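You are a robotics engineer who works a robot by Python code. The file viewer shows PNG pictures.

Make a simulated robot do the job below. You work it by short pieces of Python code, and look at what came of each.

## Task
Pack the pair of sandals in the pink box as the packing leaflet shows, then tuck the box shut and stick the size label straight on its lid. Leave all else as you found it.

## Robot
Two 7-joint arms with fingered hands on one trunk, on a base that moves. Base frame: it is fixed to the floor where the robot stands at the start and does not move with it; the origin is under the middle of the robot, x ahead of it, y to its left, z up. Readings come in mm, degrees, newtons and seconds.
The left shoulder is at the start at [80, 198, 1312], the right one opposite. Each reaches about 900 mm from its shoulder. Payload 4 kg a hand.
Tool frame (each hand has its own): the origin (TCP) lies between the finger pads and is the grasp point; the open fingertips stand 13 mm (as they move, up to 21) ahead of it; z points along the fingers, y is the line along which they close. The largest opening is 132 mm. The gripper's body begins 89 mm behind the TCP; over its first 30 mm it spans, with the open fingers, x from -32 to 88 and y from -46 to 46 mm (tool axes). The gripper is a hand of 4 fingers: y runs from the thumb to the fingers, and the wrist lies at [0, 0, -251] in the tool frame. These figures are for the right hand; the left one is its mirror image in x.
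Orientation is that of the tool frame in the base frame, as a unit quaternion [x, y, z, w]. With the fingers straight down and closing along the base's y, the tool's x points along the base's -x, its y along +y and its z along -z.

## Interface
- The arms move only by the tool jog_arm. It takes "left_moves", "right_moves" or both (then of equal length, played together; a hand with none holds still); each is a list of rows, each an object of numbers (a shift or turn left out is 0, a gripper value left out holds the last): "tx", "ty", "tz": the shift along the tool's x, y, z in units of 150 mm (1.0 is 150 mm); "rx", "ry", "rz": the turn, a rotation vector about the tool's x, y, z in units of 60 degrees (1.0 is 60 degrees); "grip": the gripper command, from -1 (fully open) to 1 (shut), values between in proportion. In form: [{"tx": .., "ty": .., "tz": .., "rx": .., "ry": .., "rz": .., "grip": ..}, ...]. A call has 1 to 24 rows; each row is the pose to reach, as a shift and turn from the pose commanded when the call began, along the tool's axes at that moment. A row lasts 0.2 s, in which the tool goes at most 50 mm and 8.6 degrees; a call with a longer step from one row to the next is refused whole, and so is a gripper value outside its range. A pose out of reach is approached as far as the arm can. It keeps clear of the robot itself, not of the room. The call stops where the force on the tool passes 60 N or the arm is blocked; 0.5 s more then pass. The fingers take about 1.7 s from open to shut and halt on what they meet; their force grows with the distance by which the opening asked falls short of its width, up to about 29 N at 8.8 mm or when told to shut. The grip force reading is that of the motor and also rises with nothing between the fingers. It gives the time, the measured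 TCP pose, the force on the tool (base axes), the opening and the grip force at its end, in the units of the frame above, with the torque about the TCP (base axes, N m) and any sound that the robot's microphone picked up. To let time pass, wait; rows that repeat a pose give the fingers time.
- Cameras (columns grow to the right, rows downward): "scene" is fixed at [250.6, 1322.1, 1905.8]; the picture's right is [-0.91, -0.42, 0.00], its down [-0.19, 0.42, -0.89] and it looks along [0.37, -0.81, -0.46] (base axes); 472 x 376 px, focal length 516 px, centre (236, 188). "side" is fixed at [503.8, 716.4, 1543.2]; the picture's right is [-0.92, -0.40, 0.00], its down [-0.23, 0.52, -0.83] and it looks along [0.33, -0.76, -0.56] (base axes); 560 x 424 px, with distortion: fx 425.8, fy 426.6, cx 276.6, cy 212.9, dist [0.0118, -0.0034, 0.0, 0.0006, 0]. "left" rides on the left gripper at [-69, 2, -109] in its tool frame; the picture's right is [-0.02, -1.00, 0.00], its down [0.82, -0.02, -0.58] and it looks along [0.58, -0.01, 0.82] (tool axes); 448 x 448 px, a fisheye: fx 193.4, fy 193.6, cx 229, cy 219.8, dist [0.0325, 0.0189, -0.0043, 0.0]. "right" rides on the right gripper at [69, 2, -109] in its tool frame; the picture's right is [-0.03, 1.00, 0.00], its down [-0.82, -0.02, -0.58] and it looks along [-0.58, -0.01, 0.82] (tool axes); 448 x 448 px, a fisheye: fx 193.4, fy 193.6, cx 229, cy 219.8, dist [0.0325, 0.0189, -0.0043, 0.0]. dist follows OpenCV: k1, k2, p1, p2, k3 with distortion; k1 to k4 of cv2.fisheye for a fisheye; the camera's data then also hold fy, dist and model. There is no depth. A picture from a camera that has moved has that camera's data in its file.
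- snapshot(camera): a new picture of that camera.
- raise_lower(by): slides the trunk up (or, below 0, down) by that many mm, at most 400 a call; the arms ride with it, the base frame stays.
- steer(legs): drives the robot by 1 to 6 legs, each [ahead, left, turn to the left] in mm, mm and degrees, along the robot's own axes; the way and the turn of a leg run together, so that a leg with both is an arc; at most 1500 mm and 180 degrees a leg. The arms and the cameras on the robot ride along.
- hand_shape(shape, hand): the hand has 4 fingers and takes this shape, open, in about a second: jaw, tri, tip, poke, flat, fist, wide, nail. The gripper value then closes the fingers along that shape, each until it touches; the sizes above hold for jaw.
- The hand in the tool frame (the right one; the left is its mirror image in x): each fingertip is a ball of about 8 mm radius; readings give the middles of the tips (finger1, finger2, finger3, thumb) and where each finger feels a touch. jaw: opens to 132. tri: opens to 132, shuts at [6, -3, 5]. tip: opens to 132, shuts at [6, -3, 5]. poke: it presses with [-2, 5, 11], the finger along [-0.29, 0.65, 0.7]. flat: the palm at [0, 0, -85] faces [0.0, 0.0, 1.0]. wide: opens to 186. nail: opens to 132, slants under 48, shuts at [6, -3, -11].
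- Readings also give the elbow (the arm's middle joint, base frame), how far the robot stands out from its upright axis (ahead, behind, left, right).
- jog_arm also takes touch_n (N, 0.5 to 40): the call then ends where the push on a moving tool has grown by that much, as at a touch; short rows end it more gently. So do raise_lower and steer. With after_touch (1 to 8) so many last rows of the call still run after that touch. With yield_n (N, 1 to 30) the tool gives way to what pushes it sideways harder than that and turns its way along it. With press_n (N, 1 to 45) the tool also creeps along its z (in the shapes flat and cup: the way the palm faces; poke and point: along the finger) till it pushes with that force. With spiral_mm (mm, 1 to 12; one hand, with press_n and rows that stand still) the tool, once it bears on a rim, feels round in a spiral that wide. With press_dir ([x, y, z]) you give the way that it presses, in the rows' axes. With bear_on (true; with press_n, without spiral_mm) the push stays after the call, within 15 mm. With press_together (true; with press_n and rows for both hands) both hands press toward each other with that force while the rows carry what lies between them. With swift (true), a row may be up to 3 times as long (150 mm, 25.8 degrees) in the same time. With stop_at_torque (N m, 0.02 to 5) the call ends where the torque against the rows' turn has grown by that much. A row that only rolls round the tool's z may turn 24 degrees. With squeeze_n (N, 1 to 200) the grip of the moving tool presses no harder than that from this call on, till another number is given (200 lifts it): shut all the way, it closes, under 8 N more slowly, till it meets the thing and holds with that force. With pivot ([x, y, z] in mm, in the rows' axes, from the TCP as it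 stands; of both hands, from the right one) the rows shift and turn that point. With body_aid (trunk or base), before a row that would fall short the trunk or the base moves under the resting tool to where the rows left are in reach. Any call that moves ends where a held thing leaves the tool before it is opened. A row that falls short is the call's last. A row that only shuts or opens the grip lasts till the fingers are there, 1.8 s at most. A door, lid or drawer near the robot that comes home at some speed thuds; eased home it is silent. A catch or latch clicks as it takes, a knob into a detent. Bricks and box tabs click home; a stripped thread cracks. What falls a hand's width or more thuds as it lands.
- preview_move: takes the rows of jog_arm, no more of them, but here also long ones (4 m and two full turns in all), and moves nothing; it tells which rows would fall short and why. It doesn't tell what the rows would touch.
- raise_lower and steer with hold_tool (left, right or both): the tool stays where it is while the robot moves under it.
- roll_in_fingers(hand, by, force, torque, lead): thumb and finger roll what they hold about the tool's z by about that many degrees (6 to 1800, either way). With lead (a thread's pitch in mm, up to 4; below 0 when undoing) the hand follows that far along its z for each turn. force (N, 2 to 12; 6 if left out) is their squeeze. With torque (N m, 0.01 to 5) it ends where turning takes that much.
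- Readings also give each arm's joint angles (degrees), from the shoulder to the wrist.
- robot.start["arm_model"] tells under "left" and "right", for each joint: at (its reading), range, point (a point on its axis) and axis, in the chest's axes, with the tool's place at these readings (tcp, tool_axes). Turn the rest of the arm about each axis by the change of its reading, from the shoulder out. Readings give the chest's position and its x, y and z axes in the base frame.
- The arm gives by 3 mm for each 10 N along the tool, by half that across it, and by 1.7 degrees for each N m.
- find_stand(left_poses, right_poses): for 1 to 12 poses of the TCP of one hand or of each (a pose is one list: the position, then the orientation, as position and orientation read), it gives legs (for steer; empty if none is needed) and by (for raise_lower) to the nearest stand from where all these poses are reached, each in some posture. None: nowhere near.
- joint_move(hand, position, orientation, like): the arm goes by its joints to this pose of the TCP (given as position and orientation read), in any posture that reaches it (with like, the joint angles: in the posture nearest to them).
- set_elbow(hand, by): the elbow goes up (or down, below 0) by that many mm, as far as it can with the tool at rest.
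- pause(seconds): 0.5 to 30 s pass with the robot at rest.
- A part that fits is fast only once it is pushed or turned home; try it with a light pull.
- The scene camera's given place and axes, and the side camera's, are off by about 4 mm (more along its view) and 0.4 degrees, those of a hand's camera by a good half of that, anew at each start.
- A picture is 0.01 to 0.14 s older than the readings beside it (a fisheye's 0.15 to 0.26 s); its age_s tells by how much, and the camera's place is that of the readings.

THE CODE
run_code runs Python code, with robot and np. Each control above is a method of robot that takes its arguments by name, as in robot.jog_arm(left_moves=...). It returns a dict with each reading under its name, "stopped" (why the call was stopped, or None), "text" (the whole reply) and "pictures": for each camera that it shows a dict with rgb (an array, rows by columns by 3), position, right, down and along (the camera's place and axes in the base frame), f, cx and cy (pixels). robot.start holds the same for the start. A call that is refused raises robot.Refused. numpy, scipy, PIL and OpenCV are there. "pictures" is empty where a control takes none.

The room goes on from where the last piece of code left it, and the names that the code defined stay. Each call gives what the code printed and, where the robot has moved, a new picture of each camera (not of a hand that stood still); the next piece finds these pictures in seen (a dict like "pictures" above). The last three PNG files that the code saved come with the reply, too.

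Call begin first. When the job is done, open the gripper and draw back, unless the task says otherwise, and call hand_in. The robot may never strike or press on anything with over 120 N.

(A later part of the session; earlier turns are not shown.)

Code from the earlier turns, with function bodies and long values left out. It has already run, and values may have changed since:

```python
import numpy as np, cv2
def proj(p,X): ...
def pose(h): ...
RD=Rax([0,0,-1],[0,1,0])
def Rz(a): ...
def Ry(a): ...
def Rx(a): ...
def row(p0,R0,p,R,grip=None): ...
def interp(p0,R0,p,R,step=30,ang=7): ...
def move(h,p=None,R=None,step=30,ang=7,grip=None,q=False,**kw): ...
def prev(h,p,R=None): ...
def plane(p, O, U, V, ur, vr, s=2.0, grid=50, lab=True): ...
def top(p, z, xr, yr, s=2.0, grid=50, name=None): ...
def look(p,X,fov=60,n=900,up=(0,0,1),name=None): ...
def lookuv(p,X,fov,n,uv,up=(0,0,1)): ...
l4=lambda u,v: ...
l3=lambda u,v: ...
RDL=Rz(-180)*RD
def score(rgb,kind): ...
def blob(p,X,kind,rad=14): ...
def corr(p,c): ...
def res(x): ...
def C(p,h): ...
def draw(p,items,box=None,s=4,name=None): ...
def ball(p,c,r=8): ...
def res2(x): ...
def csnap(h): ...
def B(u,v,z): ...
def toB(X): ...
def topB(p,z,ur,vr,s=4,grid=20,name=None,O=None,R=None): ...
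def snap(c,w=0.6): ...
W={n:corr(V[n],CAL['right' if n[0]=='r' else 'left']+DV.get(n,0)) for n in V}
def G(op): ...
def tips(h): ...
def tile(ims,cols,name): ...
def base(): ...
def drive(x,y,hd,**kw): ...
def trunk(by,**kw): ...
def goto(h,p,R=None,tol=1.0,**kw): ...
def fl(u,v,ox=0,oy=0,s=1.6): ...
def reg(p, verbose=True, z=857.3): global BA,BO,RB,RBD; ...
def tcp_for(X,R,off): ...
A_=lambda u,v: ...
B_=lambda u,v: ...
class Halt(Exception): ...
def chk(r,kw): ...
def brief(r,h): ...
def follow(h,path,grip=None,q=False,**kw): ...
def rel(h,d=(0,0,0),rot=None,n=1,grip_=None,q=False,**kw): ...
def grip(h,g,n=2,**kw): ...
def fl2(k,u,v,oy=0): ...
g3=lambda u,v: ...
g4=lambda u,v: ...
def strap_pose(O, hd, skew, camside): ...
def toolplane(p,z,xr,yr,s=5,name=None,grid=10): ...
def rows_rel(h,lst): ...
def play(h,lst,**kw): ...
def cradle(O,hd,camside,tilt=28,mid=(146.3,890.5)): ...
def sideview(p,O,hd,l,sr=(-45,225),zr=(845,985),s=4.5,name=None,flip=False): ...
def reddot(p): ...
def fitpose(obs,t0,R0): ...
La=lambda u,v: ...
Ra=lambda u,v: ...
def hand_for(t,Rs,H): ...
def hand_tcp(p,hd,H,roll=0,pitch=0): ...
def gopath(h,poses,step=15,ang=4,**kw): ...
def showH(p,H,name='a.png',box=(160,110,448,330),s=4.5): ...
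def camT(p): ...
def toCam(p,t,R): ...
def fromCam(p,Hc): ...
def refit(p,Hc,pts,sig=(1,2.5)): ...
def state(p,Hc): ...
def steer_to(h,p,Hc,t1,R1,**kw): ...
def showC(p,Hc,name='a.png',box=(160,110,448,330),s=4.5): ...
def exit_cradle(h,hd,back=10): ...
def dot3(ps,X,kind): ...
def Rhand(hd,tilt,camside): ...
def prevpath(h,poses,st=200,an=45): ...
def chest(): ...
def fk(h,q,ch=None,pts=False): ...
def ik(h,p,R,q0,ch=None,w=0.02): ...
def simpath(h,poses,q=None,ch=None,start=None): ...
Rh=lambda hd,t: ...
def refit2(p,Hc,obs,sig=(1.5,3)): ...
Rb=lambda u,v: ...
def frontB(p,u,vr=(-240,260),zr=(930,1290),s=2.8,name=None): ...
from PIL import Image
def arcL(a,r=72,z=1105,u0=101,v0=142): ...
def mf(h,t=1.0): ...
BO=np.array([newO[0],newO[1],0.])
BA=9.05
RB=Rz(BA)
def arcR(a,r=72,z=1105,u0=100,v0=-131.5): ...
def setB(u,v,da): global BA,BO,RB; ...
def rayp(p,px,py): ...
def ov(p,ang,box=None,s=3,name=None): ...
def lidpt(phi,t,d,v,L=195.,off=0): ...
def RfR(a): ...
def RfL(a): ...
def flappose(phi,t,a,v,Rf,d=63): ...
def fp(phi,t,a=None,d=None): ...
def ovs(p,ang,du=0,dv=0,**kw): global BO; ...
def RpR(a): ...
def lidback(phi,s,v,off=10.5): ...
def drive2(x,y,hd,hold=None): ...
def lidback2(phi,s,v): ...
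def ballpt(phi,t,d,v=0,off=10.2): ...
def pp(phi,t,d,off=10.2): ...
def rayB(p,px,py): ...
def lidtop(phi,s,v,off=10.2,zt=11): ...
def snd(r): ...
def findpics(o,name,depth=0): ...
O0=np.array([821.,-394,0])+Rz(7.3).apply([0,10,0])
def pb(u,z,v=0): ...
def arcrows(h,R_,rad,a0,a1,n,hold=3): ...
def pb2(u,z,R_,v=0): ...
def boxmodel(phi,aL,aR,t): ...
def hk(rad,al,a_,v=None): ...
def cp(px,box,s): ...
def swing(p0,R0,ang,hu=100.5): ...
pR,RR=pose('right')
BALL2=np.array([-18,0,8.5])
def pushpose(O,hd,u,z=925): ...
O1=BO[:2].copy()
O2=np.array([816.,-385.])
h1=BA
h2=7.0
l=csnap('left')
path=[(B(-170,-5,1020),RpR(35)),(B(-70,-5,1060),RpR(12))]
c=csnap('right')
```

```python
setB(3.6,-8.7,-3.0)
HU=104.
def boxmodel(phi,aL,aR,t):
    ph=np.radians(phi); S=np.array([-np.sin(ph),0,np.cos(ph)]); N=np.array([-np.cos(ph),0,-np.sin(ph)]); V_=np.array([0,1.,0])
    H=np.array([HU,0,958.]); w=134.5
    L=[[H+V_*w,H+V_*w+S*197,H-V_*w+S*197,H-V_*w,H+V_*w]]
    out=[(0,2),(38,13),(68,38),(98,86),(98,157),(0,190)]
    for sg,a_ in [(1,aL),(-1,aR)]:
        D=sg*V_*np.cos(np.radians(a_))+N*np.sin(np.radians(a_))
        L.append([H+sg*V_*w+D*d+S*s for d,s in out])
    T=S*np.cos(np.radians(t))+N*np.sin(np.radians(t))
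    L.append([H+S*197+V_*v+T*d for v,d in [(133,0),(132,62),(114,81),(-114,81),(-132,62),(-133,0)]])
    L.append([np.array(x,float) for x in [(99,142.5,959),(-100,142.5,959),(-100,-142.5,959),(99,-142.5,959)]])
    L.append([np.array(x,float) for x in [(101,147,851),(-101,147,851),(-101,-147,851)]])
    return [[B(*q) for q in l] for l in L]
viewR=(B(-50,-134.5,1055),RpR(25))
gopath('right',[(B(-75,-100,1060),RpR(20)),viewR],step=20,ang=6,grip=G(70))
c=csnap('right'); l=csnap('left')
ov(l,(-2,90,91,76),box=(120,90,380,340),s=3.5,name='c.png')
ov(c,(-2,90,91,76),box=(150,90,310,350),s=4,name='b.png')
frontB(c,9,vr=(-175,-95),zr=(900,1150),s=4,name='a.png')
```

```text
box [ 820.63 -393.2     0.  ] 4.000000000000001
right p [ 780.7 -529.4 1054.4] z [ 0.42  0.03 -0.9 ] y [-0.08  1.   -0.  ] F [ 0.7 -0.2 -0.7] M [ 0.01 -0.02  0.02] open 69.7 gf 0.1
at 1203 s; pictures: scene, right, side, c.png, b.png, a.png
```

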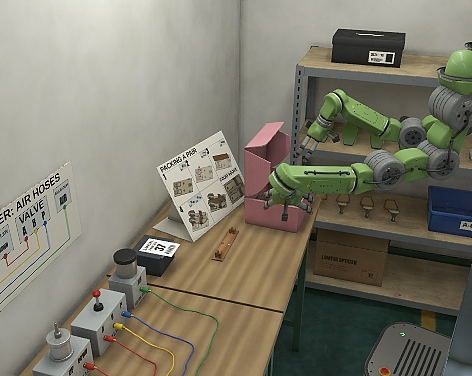

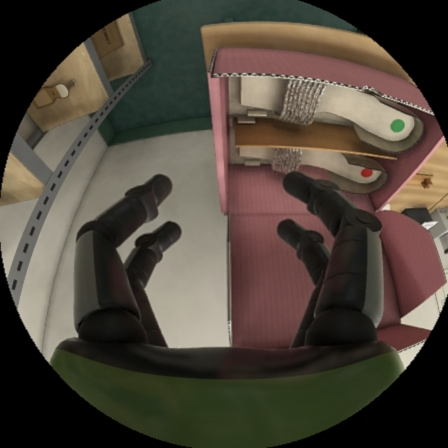

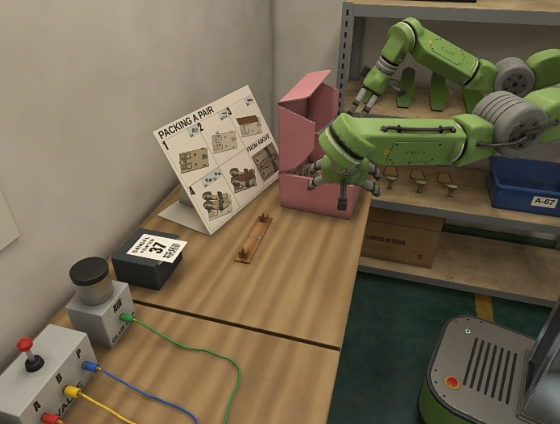

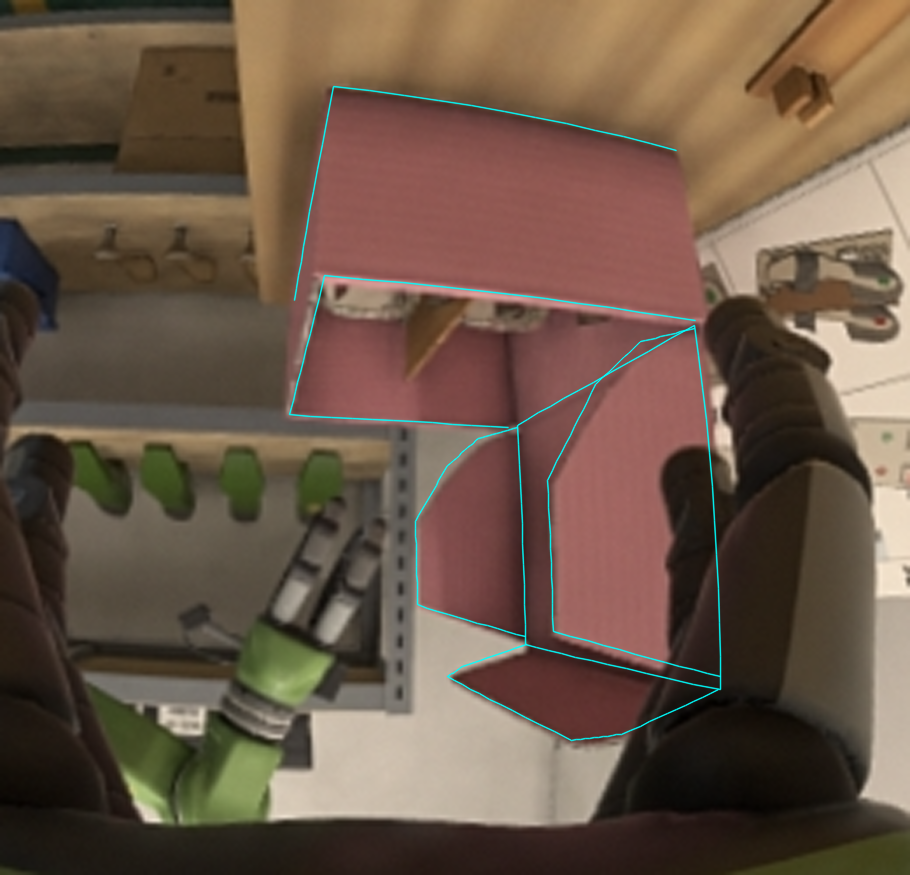

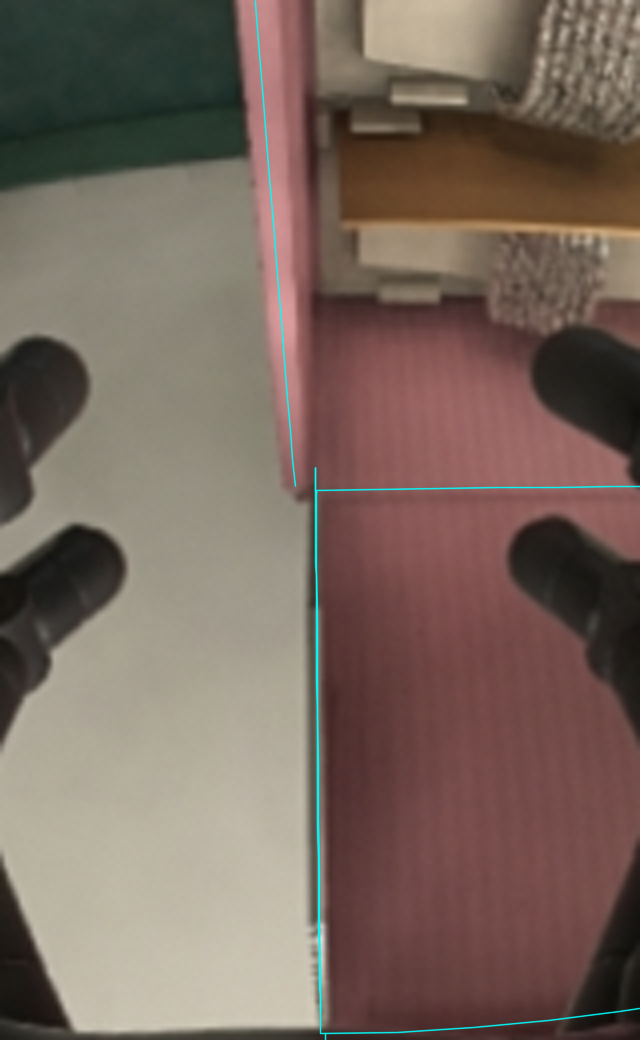

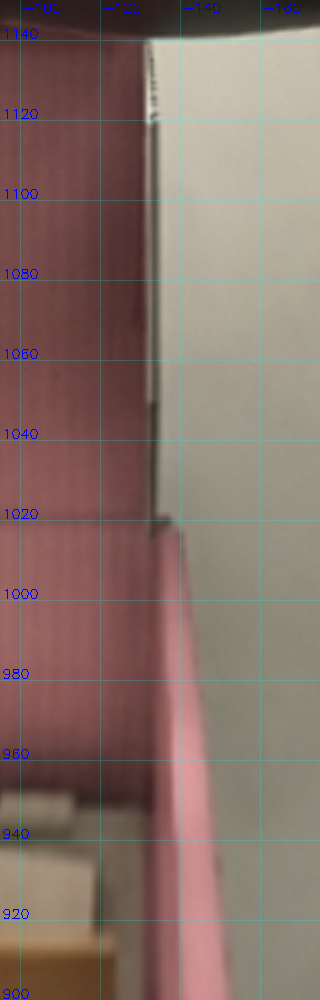

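```python
RW=RpR(30); FB=np.array([-18,43,10.5])
def wingball(f,sg,d=84,hu=108,z=1075,off=9.7):
    fr=np.radians(f); return B(hu-d*np.sin(fr)-off*np.cos(fr),sg*(134.5+d*np.cos(fr)-off*np.sin(fr)),z)
def wR(f,**k): return (wingball(f,-1,**k)-RW.apply(FB),RW)
def unfoldR(fmin):
    gopath('right',[wR(90,d=125,off=22),wR(90,off=22)],step=12,ang=5,touch_n=3)
    gopath('right',[wR(f) for f in list(np.arange(90,fmin,-3))+[fmin]],step=4,touch_n=4)
    mf('right'); pR,RR=pose('right'); print(toB(pR+RR.apply(FB)),toB(wingball(fmin,-1)))
    global c1,l1
    c1=csnap('right'); l1=csnap('left')
    gopath('right',[wR(f) for f in np.arange(fmin+4,92,4)]+[wR(90,off=20),wR(90,d=125,off=22),viewR],step=8,ang=5)
unfoldR(61)
c=csnap('right')
ov(c1,(-2,90,61,76),s=2,name='b.png'); ov(l1,(-2,90,61,76),box=(120,90,380,340),s=3.5,name='c.png')
frontB(c,9,vr=(-175,-95),zr=(900,1150),s=4,name='a.png')
```

```text
right p [ 834.7 -549.6 1074.7] z [ 0.5   0.04 -0.87] y [-0.07  1.    0.01] F [-0.2  0.1 -0.7] M [-0.01  0.02  0.02] open 69.7 gf 0.0 
right p [ 845.6 -602.9 1075.8] z [ 0.5   0.03 -0.87] y [-0.07  1.   -0.  ] F [ 0.2  1.  -0.2] M [0.01 0.   0.01] open 69.8 gf 0.0 
    touch [None, [-21.0, 37.2, 6.8], None, None]
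  mean [-0.17, 0.71, -0.21] M [0.02, -0.01, 0.02] op 69.6 touch [None, [-21.2, 36.4, 6.8], None, None]
[  31.2  -167.97 1075.61] [  29.83 -166.74 1075.  ]
right p [ 778.7 -529.5 1055. ] z [ 0.43  0.03 -0.9 ] y [-0.07  1.   -0.  ] F [0.2 0.1 0.8] M [0.   0.01 0.  ] open 69.8 gf 0.1
at 1219 s; pictures: scene, right, side, b.png, c.png, a.png
```

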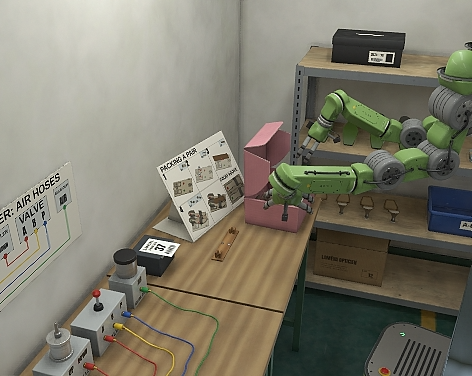

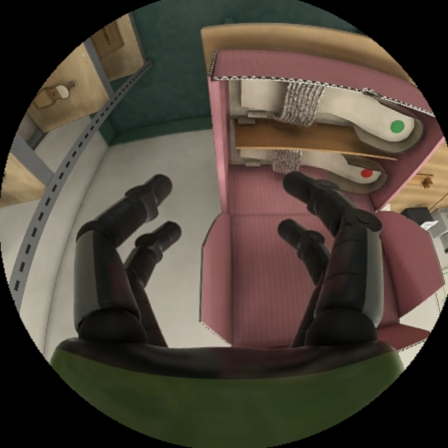

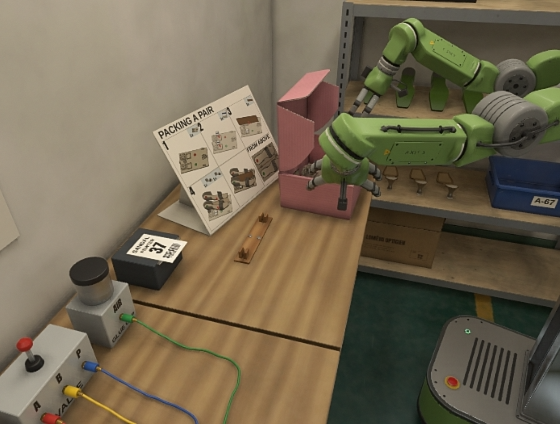

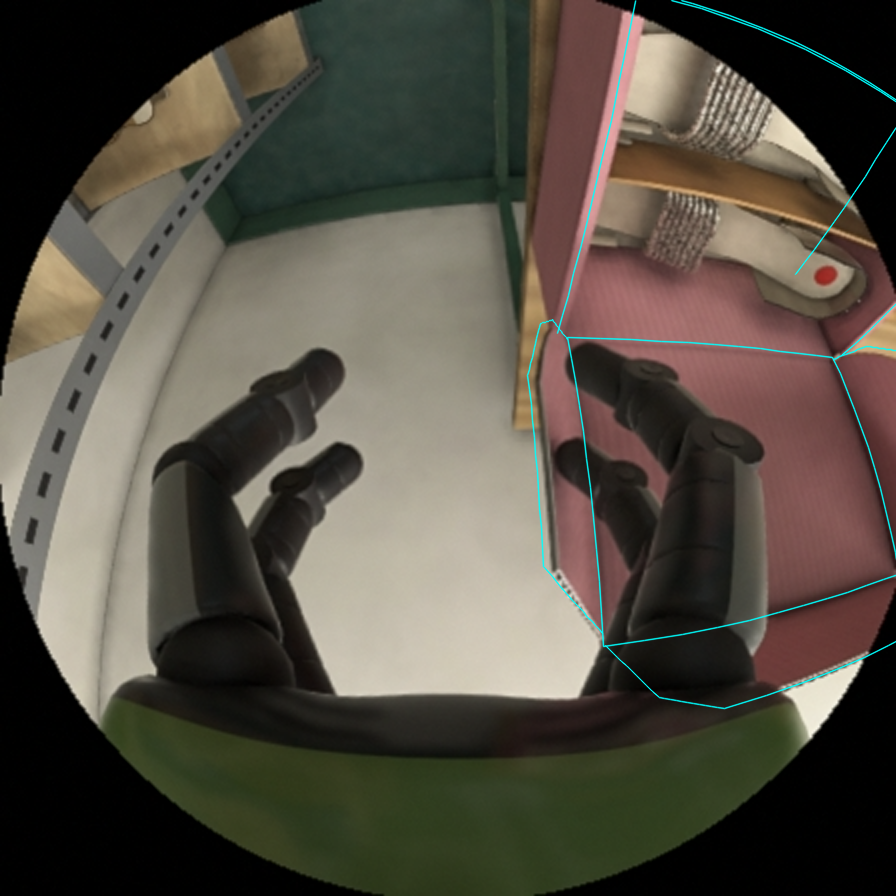

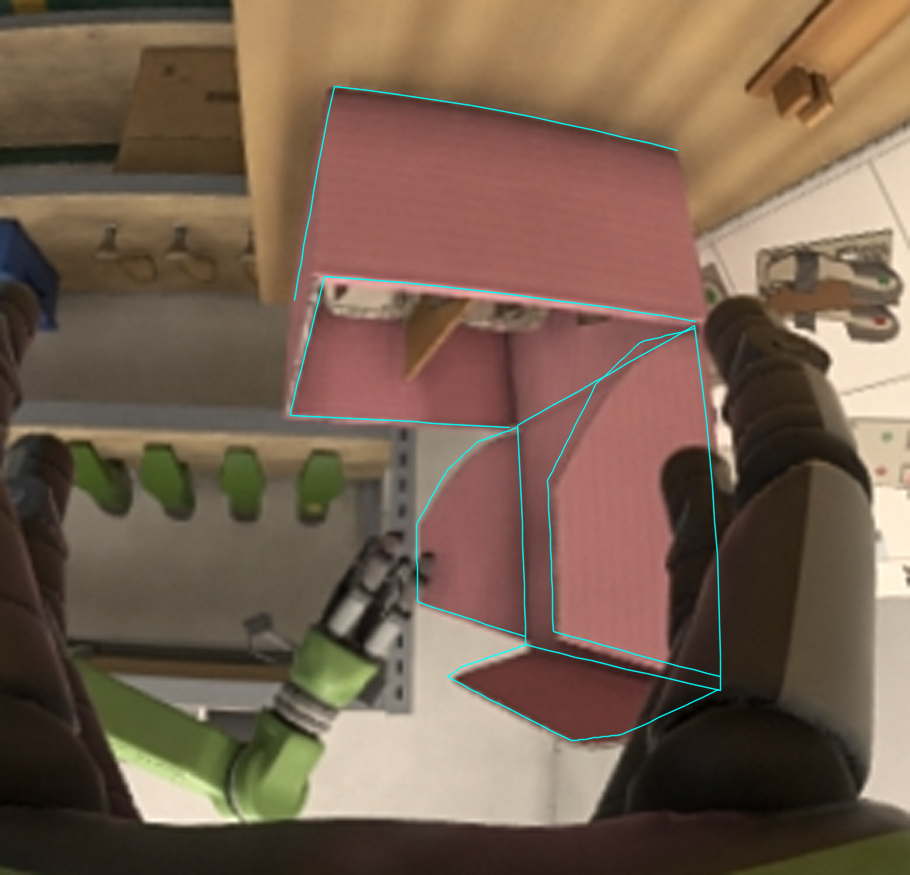

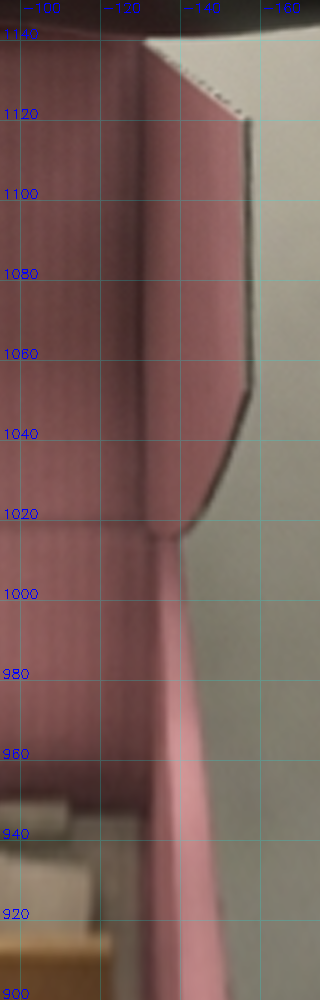

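```python
FO=np.array([-18,-43,10.5])
def wRo(f,off=9.7,**k): return (wingball(f,-1,off=-off,**k)-RW.apply(FO),RW)
def foldR(f0,fmax):
    gopath('right',[wRo(f0,d=125,off=22),wRo(f0,off=22)],step=12,ang=5,touch_n=3)
    gopath('right',[wRo(f) for f in list(np.arange(f0,fmax,3))+[fmax]],step=4,touch_n=4)
    mf('right'); pR,RR=pose('right'); print(toB(pR+RR.apply(FO)),toB(wingball(fmax,-1,off=-9.7)))
    global c1,l1
    c1=csnap('right'); l1=csnap('left')
    gopath('right',[wRo(f) for f in np.arange(fmax-4,78,-4)]+[wRo(78,off=20),wRo(78,d=125,off=22),viewR],step=8,ang=5)
foldR(77,113)
c=csnap('right')
ov(c1,(-2,90,113,76),s=2,name='b.png')
frontB(c,9,vr=(-175,-95),zr=(900,1150),s=4,name='a.png')
```

```text
right p [ 839.4 -525.  1074.4] z [ 0.49  0.04 -0.87] y [-0.07  1.    0.  ] F [-0.4  0.7 -0.5] M [ 0.03 -0.01  0.01] open 69.8 gf 0.1 
right p [ 833.4 -460.6 1076.1] z [ 0.5   0.04 -0.86] y [-0.06  1.    0.01] F [-0.2 -0.4  1.6] M [-0.03  0.02 -0.08] open 70.0 gf 0.1 
    touch [None, None, [-20.2, -36.3, 7.1], None]
  mean [-0.06, -0.74, -0.27] M [0.02, 0.03, 0.0] op 70.0 touch [None, None, [-20.2, -35.8, 6.9], None]
[  28.55 -111.28 1075.76] [  26.89 -110.61 1075.  ]
right p [ 779.9 -531.6 1055.1] z [ 0.42  0.03 -0.91] y [-0.07  1.   -0.01] F [-0.5 -0.2 -0.1] M [0.03 0.02 0.06] open 69.9 gf 0.1
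at 1236 s; pictures: scene, side, b.png, a.png
```

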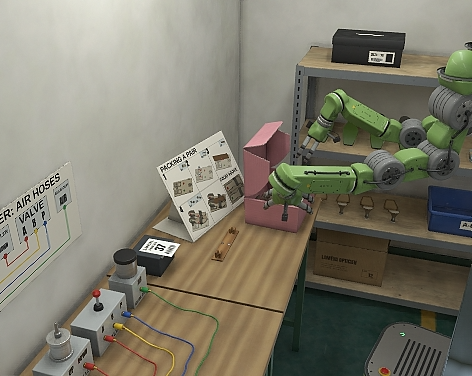

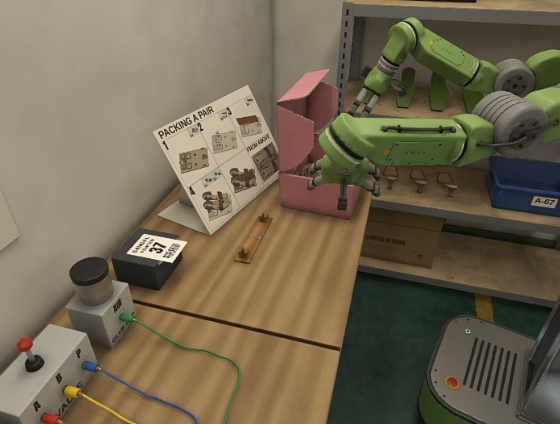

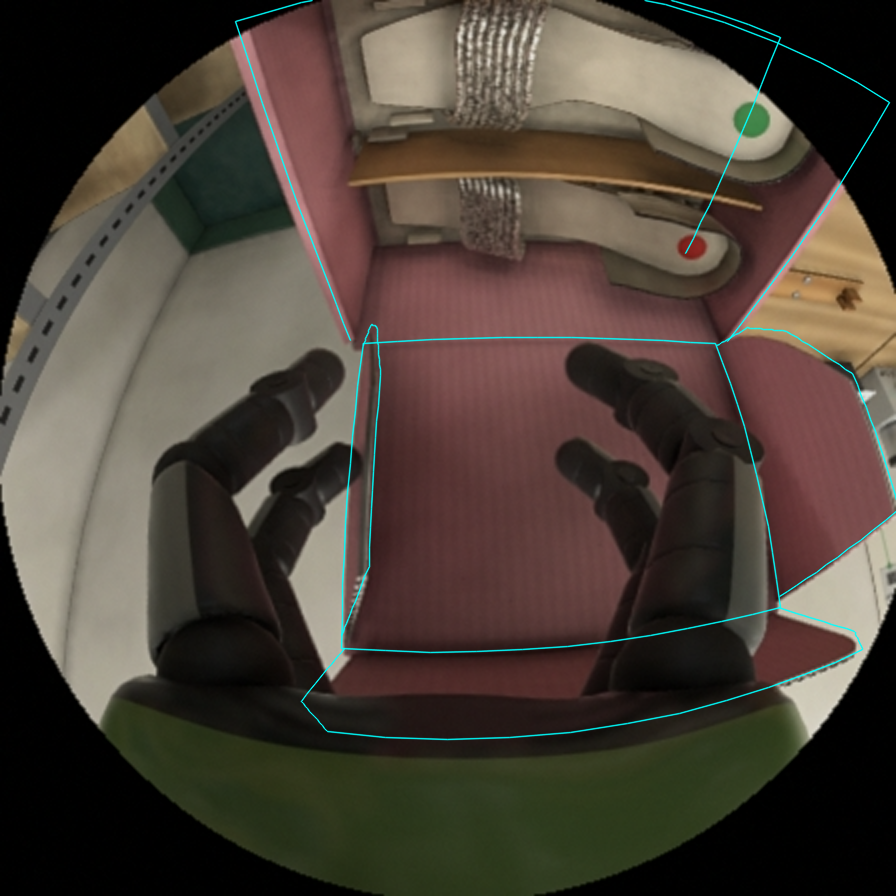

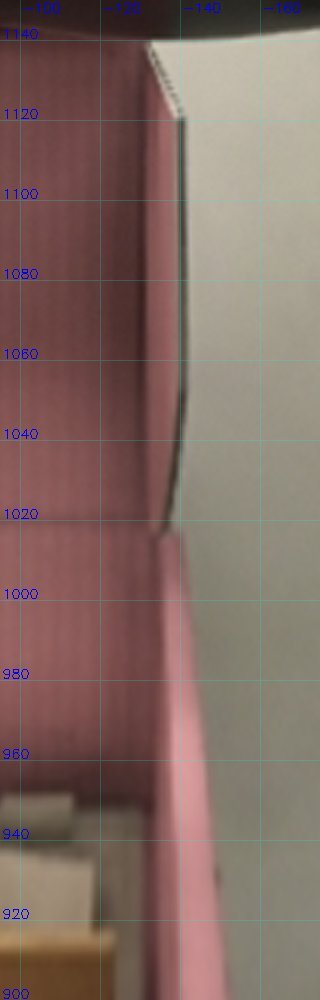

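```python
def foldR(f0,fmax):
    gopath('right',[wRo(f0,d=125,off=22),wRo(f0,off=22)],step=12,ang=5,touch_n=3)
    gopath('right',[wRo(f) for f in list(np.arange(f0,fmax-3,3))+[fmax-3]],step=4,touch_n=4)
    gopath('right',[wRo(fmax-1.5),wRo(fmax)],step=1)
    mf('right'); pR,RR=pose('right'); print(toB(pR+RR.apply(FO)),toB(wingball(fmax,-1,off=-9.7)))
    gopath('right',[wRo(f) for f in np.arange(fmax-4,84,-4)]+[wRo(84,off=20),wRo(84,d=125,off=22),viewR],step=8,ang=5)
foldR(86,114.3)
c=csnap('right')
frontB(c,9,vr=(-160,-115),zr=(930,1130),s=6,name='a.png')
```

```text
right p [ 832.7 -510.8 1074.5] z [ 0.49  0.04 -0.87] y [-0.08  1.    0.  ] F [ 0.8 -1.4 -0.3] M [ 0.02  0.02 -0.01] open 69.9 gf 0.0 
right p [ 830.8 -462.3 1075.1] z [ 0.5   0.03 -0.86] y [-0.07  1.   -0.  ] F [ 0.6 -0.8 -0.4] M [ 0.03  0.   -0.03] open 69.9 gf 0.0 
    touch [None, None, [-19.9, -36.3, 5.8], None]
right p [ 833.4 -458.7 1074.6] z [ 0.5   0.03 -0.86] y [-0.06  1.    0.  ] F [-0.3 -0.9  1.2] M [ 0.01 -0.01 -0.03] open 69.8 gf 0.0 
    touch [None, None, [-20.1, -38.2, 6.9], None]
  mean [-0.04, -0.56, 0.14] M [0.03, 0.0, -0.04] op 69.7 touch [None, None, [-19.7, -36.3, 6.0], None]
[  28.72 -109.37 1074.45] [  27.45 -108.77 1075.  ]
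right p [ 779.6 -530.2 1055.9] z [ 0.42  0.03 -0.91] y [-0.07  1.   -0.01] F [0.5 0.6 0.2] M [-0.02  0.04  0.03] open 69.7 gf 0.1
at 1250 s; pictures: scene, side, a.png
```

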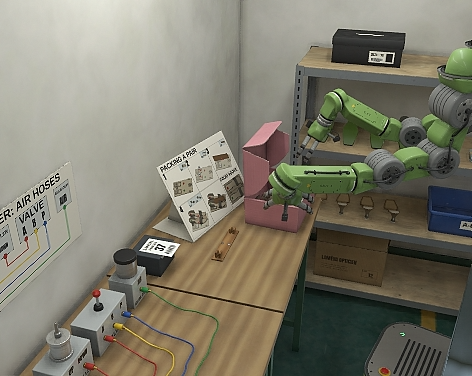

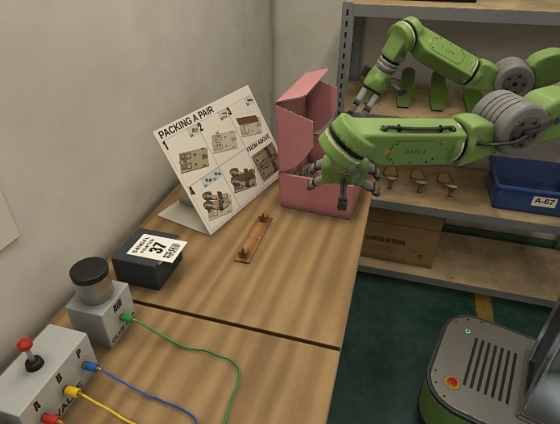

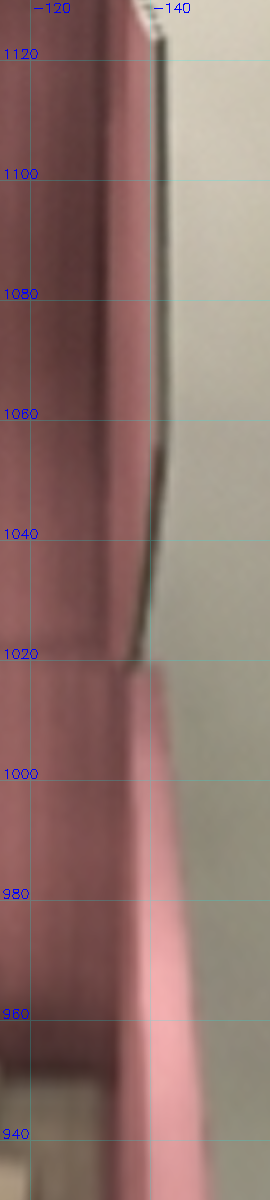

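```python
foldR(86,116)
c=csnap('right')
frontB(c,11,vr=(-160,-115),zr=(930,1130),s=6,name='a.png')
```

```text
right p [ 833.2 -512.9 1074.6] z [ 0.5   0.03 -0.87] y [-0.07  1.   -0.  ] F [ 0.5 -1.   0.4] M [-0.02  0.    0.02] open 69.7 gf 0.1 
right p [ 832.7 -460.8 1076.1] z [ 0.5   0.03 -0.87] y [-0.06  1.   -0.01] F [ 0.7 -1.6  1.1] M [ 0.01 -0.01  0.01] open 70.2 gf 0.0 
    touch [None, None, [-20.1, -35.9, 6.6], None]
right p [ 832.6 -455.9 1074.5] z [ 0.5   0.04 -0.86] y [-0.07  1.    0.01] F [-0.2 -1.   0.3] M [-0.02 -0.02 -0.03] open 69.7 gf 0.0 
    touch [None, None, [-21.1, -36.8, 5.5], None]
  mean [-0.11, -0.85, 0.4] M [0.01, 0.01, -0.06] op 69.8 touch [None, None, [-20.7, -36.0, 6.6], None]
[  28.49 -106.34 1074.23] [  28.25 -106.4  1075.  ]
right p [ 779.3 -530.1 1056.2] z [ 0.43  0.03 -0.9 ] y [-0.07  1.    0.  ] F [-0.6 -0.4  0.1] M [ 0.03 -0.01  0.02] open 70.6 gf 0.1
at 1266 s; pictures: scene, side, a.png
```

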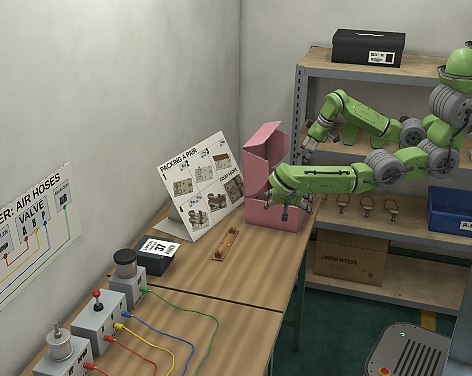

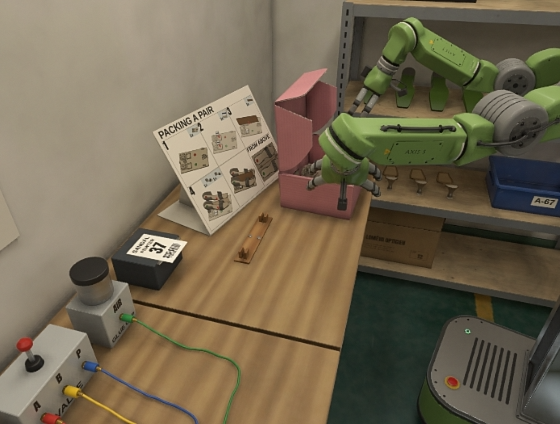

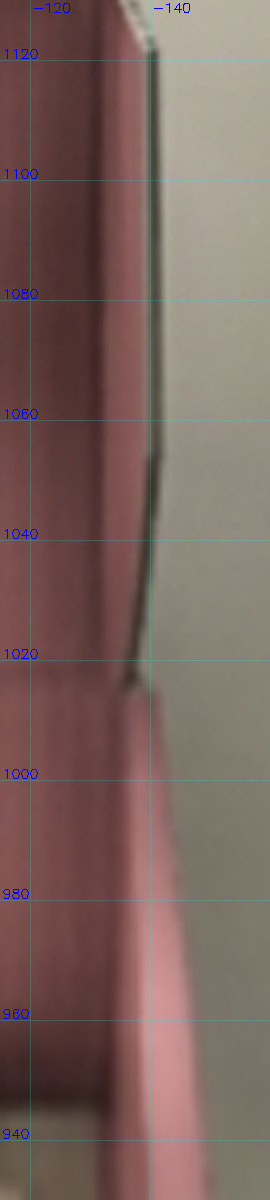

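```python
def wingball(f,sg,d=84,hu=112,z=1075,off=9.7):
    fr=np.radians(f); return B(hu-d*np.sin(fr)-off*np.cos(fr),sg*(134.5+d*np.cos(fr)-off*np.sin(fr)),z)
foldR(86,117.5)
c=csnap('right'); l=csnap('left')
frontB(c,13,vr=(-160,-115),zr=(930,1130),s=6,name='a.png')
ov(l,(-4,90,87,76),box=(120,90,380,340),s=3.5,name='c.png');
```

```text
right p [ 838.1 -511.2 1073.3] z [ 0.49  0.04 -0.87] y [-0.07  1.    0.  ] F [-0.4  0.5  1.6] M [ 0.01  0.02 -0.01] open 70.6 gf 0.1 
right p [ 836.  -458.3 1074.4] z [ 0.5   0.03 -0.86] y [-0.07  1.   -0.01] F [ 0.  -0.5  0. ] M [ 0.03 -0.03 -0.05] open 70.6 gf 0.2 
    touch [None, None, [-21.2, -36.8, 5.9], None]
right p [ 837.6 -453.8 1075.5] z [ 0.5   0.04 -0.86] y [-0.07  1.    0.  ] F [-0.5 -1.6  0.4] M [0.02 0.01 0.01] open 70.1 gf 0.1 
    touch [None, None, [-21.8, -36.7, 7.4], None]
  mean [0.13, -0.79, -0.05] M [0.03, 0.0, 0.0] op 70.1 touch [None, None, [-21.4, -36.3, 7.1], None]
[  33.44 -104.69 1075.31] [  33.01 -104.32 1075.  ]
right p [ 781.2 -530.  1056.1] z [ 0.42  0.03 -0.91] y [-0.07  1.    0.  ] F [-0.3  0.   1. ] M [ 0.03 -0.03 -0.01] open 70.2 gf 0.0
at 1282 s; pictures: scene, side, a.png, c.png
```

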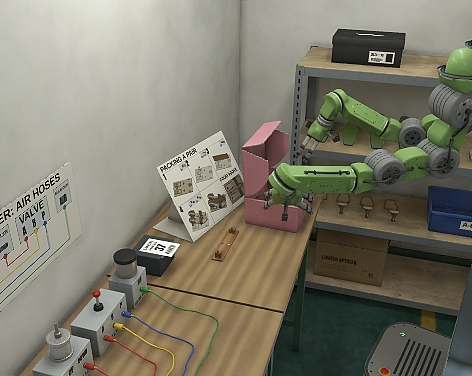

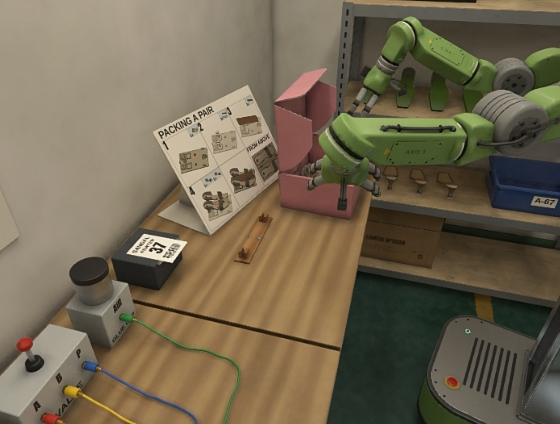

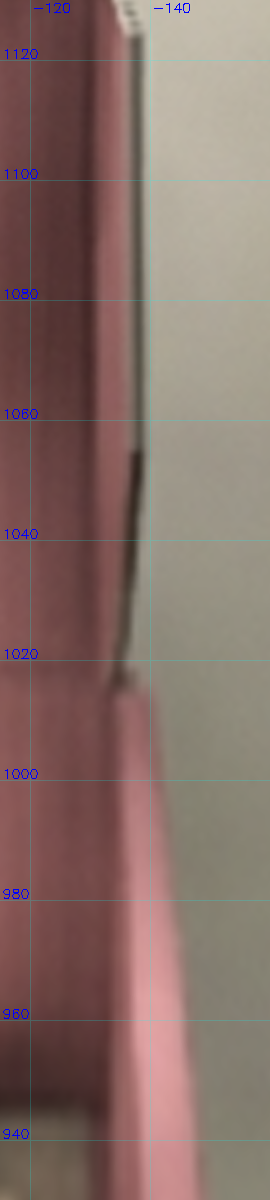

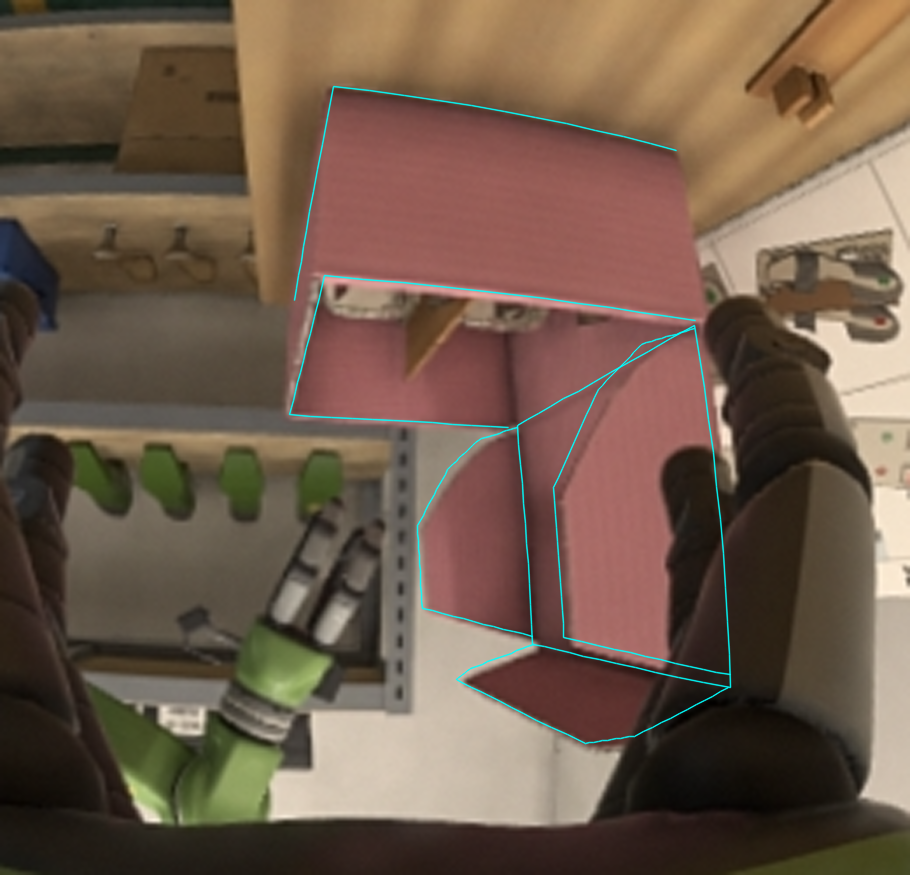

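```python
pathL=[(B(-90,400,1080),RB*Rx(-20)*Rz(-55)*RDL),(B(-90,520,1080),RB*Ry(-15)*Rz(-10)*RDL)]
prevpath('left',pathL); gopath('left',pathL,step=25,ang=7)
viewL=(B(-50,130,1055),RpR(25))
prevpath('right',[(B(-60,0,1060),RpR(25)),viewL,(B(25,215,1075),RW)])
gopath('right',[(B(-60,0,1060),RpR(25)),viewL],step=25)
c=csnap('right')
frontB(c,13,vr=(115,160),zr=(930,1130),s=6,name='a.png'); ov(c,(-5,90,87,76),s=2,name='b.png');
```

```text
[1, 3] every row is in reach
left p [ 695.   119.6 1080.9] z [ 0.26  0.02 -0.97] y [-0.1  -0.99 -0.04] F [-0.6 -0.5  0.2] M [0.01 0.   0.03] open 132.1 gf 0.1 
[1, 2, 3] right hand would fall short: row 3 (row 3: the arm is stretched; short by 40.0 mm and 2.0 degrees; no clear posture reaches the last pose from here; it does with the base 71.0 mm ahead and 71.0 to the left; with body_aid the robot looks for a place from which the rows are in reach)
right p [ 759.5 -268.1 1055.3] z [ 0.42  0.03 -0.91] y [-0.07  1.    0.  ] F [-1.4 -0.3 -0.4] M [0.03 0.02 0.02] open 70.2 gf 0.0
at 1289 s; pictures: scene, right, left, side, a.png, b.png
```

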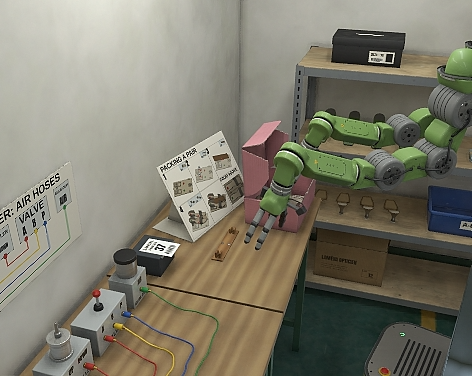

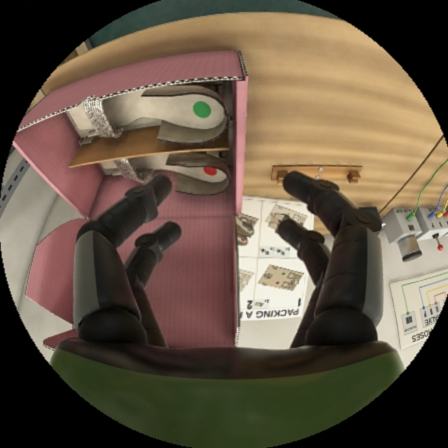

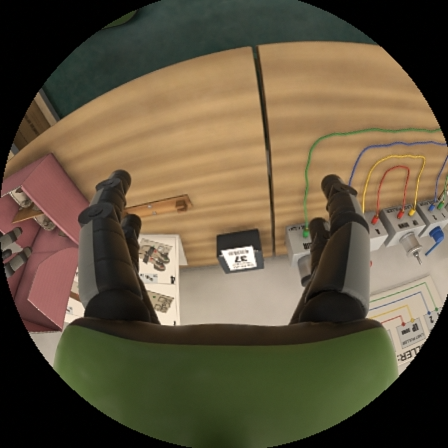

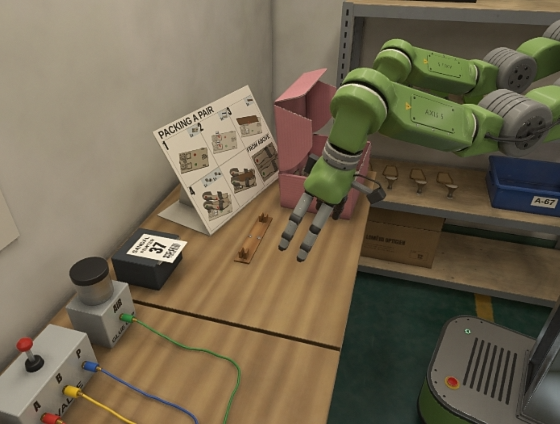

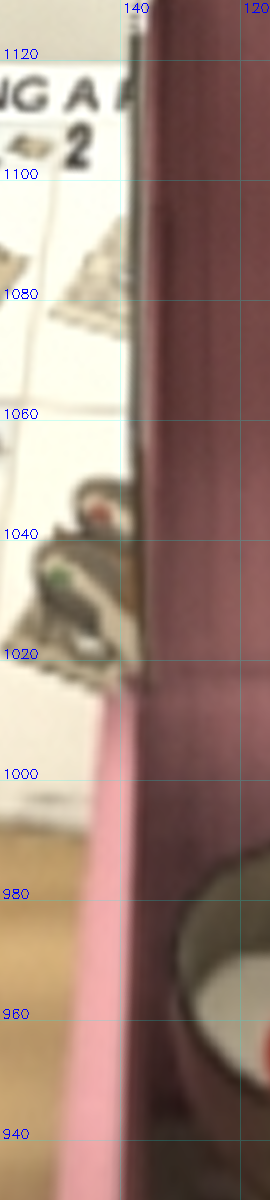

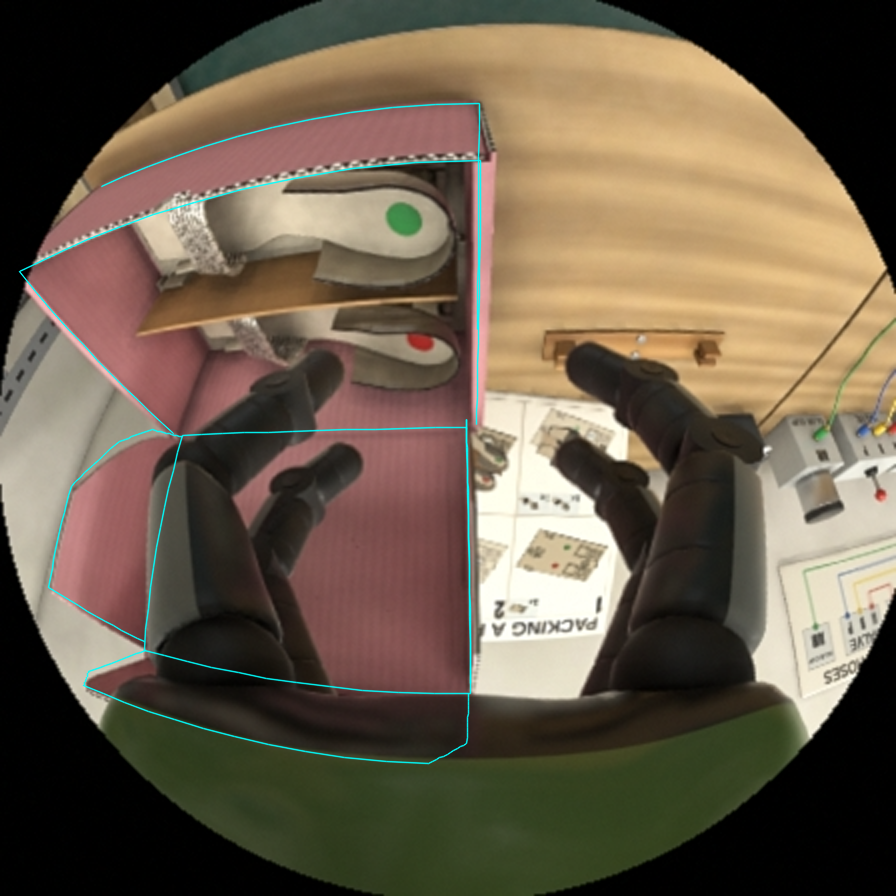

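```python
print(toB(np.array(c['position'])))
topB(c,872,(-70,70),(105,160),s=7,grid=5,name='a.png')
topB(c,959,(-110,110),(115,160),s=5,grid=5,name='b.png')
frontB(c,13,vr=(120,155),zr=(1010,1135),s=8,name='c.png')
```

```text
[-157.22  133.89 1120.12]
at 1289 s; pictures: a.png, b.png, c.png
```

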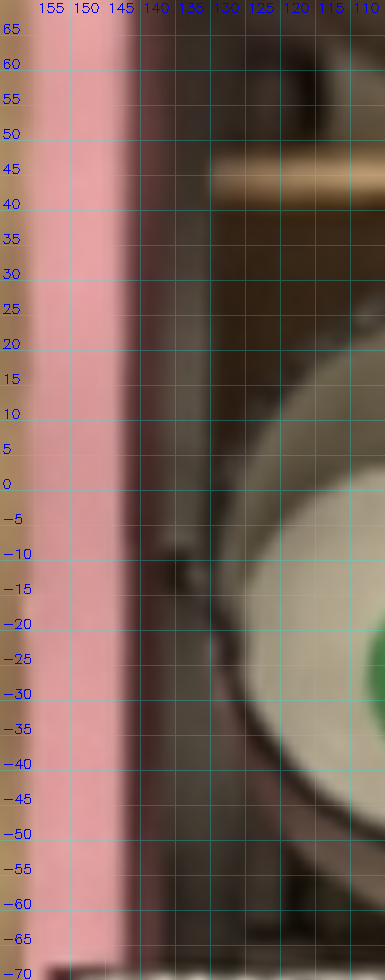

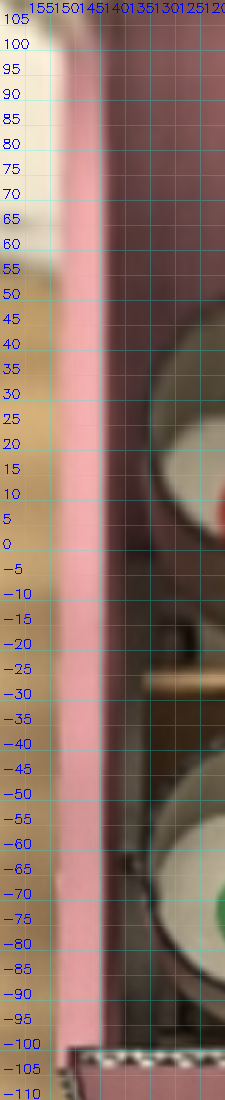

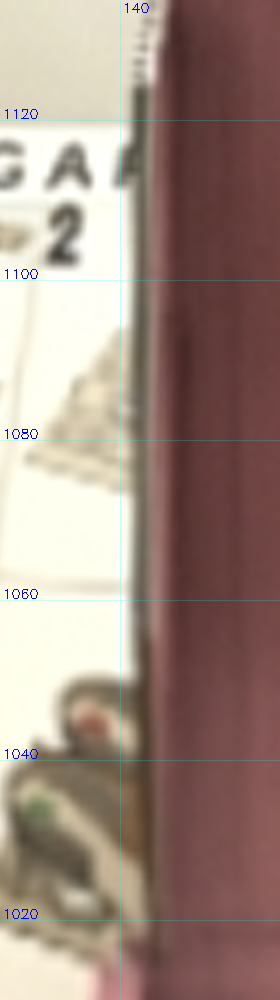

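```python
from scipy.ndimage import map_coordinates
def profile(p,z,us,vs,O=None,R=None):
    O=BO if O is None else O; R=RB if R is None else R
    out=[]
    for v in vs:
        pts=np.array([np.array(proj(p,np.array([O[0],O[1],0])+R.apply([u,v,z]))).ravel()[:2] for u in us])
        out.append([map_coordinates(p['rgb'][:,:,k].astype(float),[pts[:,1],pts[:,0]],order=1).mean() for k in range(3)])
    return np.array(out)
def rimedges(p,sg,us,**k):
    vs=sg*np.arange(122,158,0.25); pr=profile(p,959,us,vs,**k)[:,0]
    i=np.argmax(pr*(np.abs(np.abs(vs)-142)<9)); half=(pr[i]+pr[max(i-32,0):i].min())/2
    j=i
    while pr[j]>half: j-=1
    return vs[j]+sg*0.25*(half-pr[j])/(pr[j+1]-pr[j])
for k in ['r0','r1','r3','r4','r5']:
    print(k,[round(rimedges(W[k],sg,np.arange(-80,-40,2.),O=O0,R=Rz(7.3)),1) for sg in (1,-1)])
RT=RpR(5); shots={}
for nm,v in [('L',136.5),('R',-138.5)]:
    gopath('right',[(B(-45,np.sign(v)*60,1050),RpR(15)),(B(-35,v-2,1020),RT)],step=25,ang=6,grip=G(70))
    shots[nm]=csnap('right'); print(toB(np.array(shots[nm]['position'])))
    gopath('right',[(B(-50,v,1050),RpR(15))],step=25,ang=6)
topB(shots['L'],865,(-100,60),(115,160),s=6,grid=5,name='a.png')
topB(shots['R'],865,(-100,60),(-160,-115),s=6,grid=5,name='b.png')
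tile([np.array(Image.open('a.png')),np.array(Image.open('b.png'))],2,'a.png')
tile([np.array(Image.fromarray(shots[k]['rgb'][40:260,170:290]).resize((480,880),Image.BICUBIC)) for k in 'LR'],2,'b.png')
```

```text
r0 [np.float64(136.2), np.float64(-140.8)]
r1 [np.float64(136.9), np.float64(-142.9)]
r3 [np.float64(136.8), np.float64(-141.5)]
r4 [np.float64(137.2), np.float64(-142.5)]
r5 [np.float64(135.9), np.float64(-143.1)]
right p [ 776.6 -287.2 1028.6] z [ 0.15  0.01 -0.99] y [-0.07  1.   -0.  ] F [ 0.  -0.2  0.2] M [ 0.02 -0.03  0.  ] open 70.2 gf 0.1 
    ['right hand out of reach, approached as far as the arm can: row 6 (row 6: the arm is stretched; short by 9.0 mm and 1.0 degrees)']
Traceback (most recent call last):
  File "code192", line 19, in <module>
    gopath('right',[(B(-45,np.sign(v)*60,1050),RpR(15)),(B(-35,v-2,1020),RT)],step=25,ang=6,grip=G(70))
    ~~~~~~^^^^^^^^^^^^^^^^^^^^^^^^^^^^^^^^^^^^^^^^^^^^^^^^^^^^^^^^^^^^^^^^^^^^^^^^^^^^^^^^^^^^^^^^^^^^^
  File "code76", line 18, in gopath
    return follow(h,path,**kw)
  File "code39", line 19, in follow
    chk(r,kw)
    ~~~^^^^^^
  File "code39", line 5, in chk
    raise Halt(r['stopped'] or [l for l in r['text'].split('\n') if 'out of reach' in l])
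Halt: ['right hand out of reach, approached as far as the arm can: row 6 (row 6: the arm is stretched; short by 9.0 mm and 1.0 degrees)']
at 1291 s; pictures: scene, right, side
```

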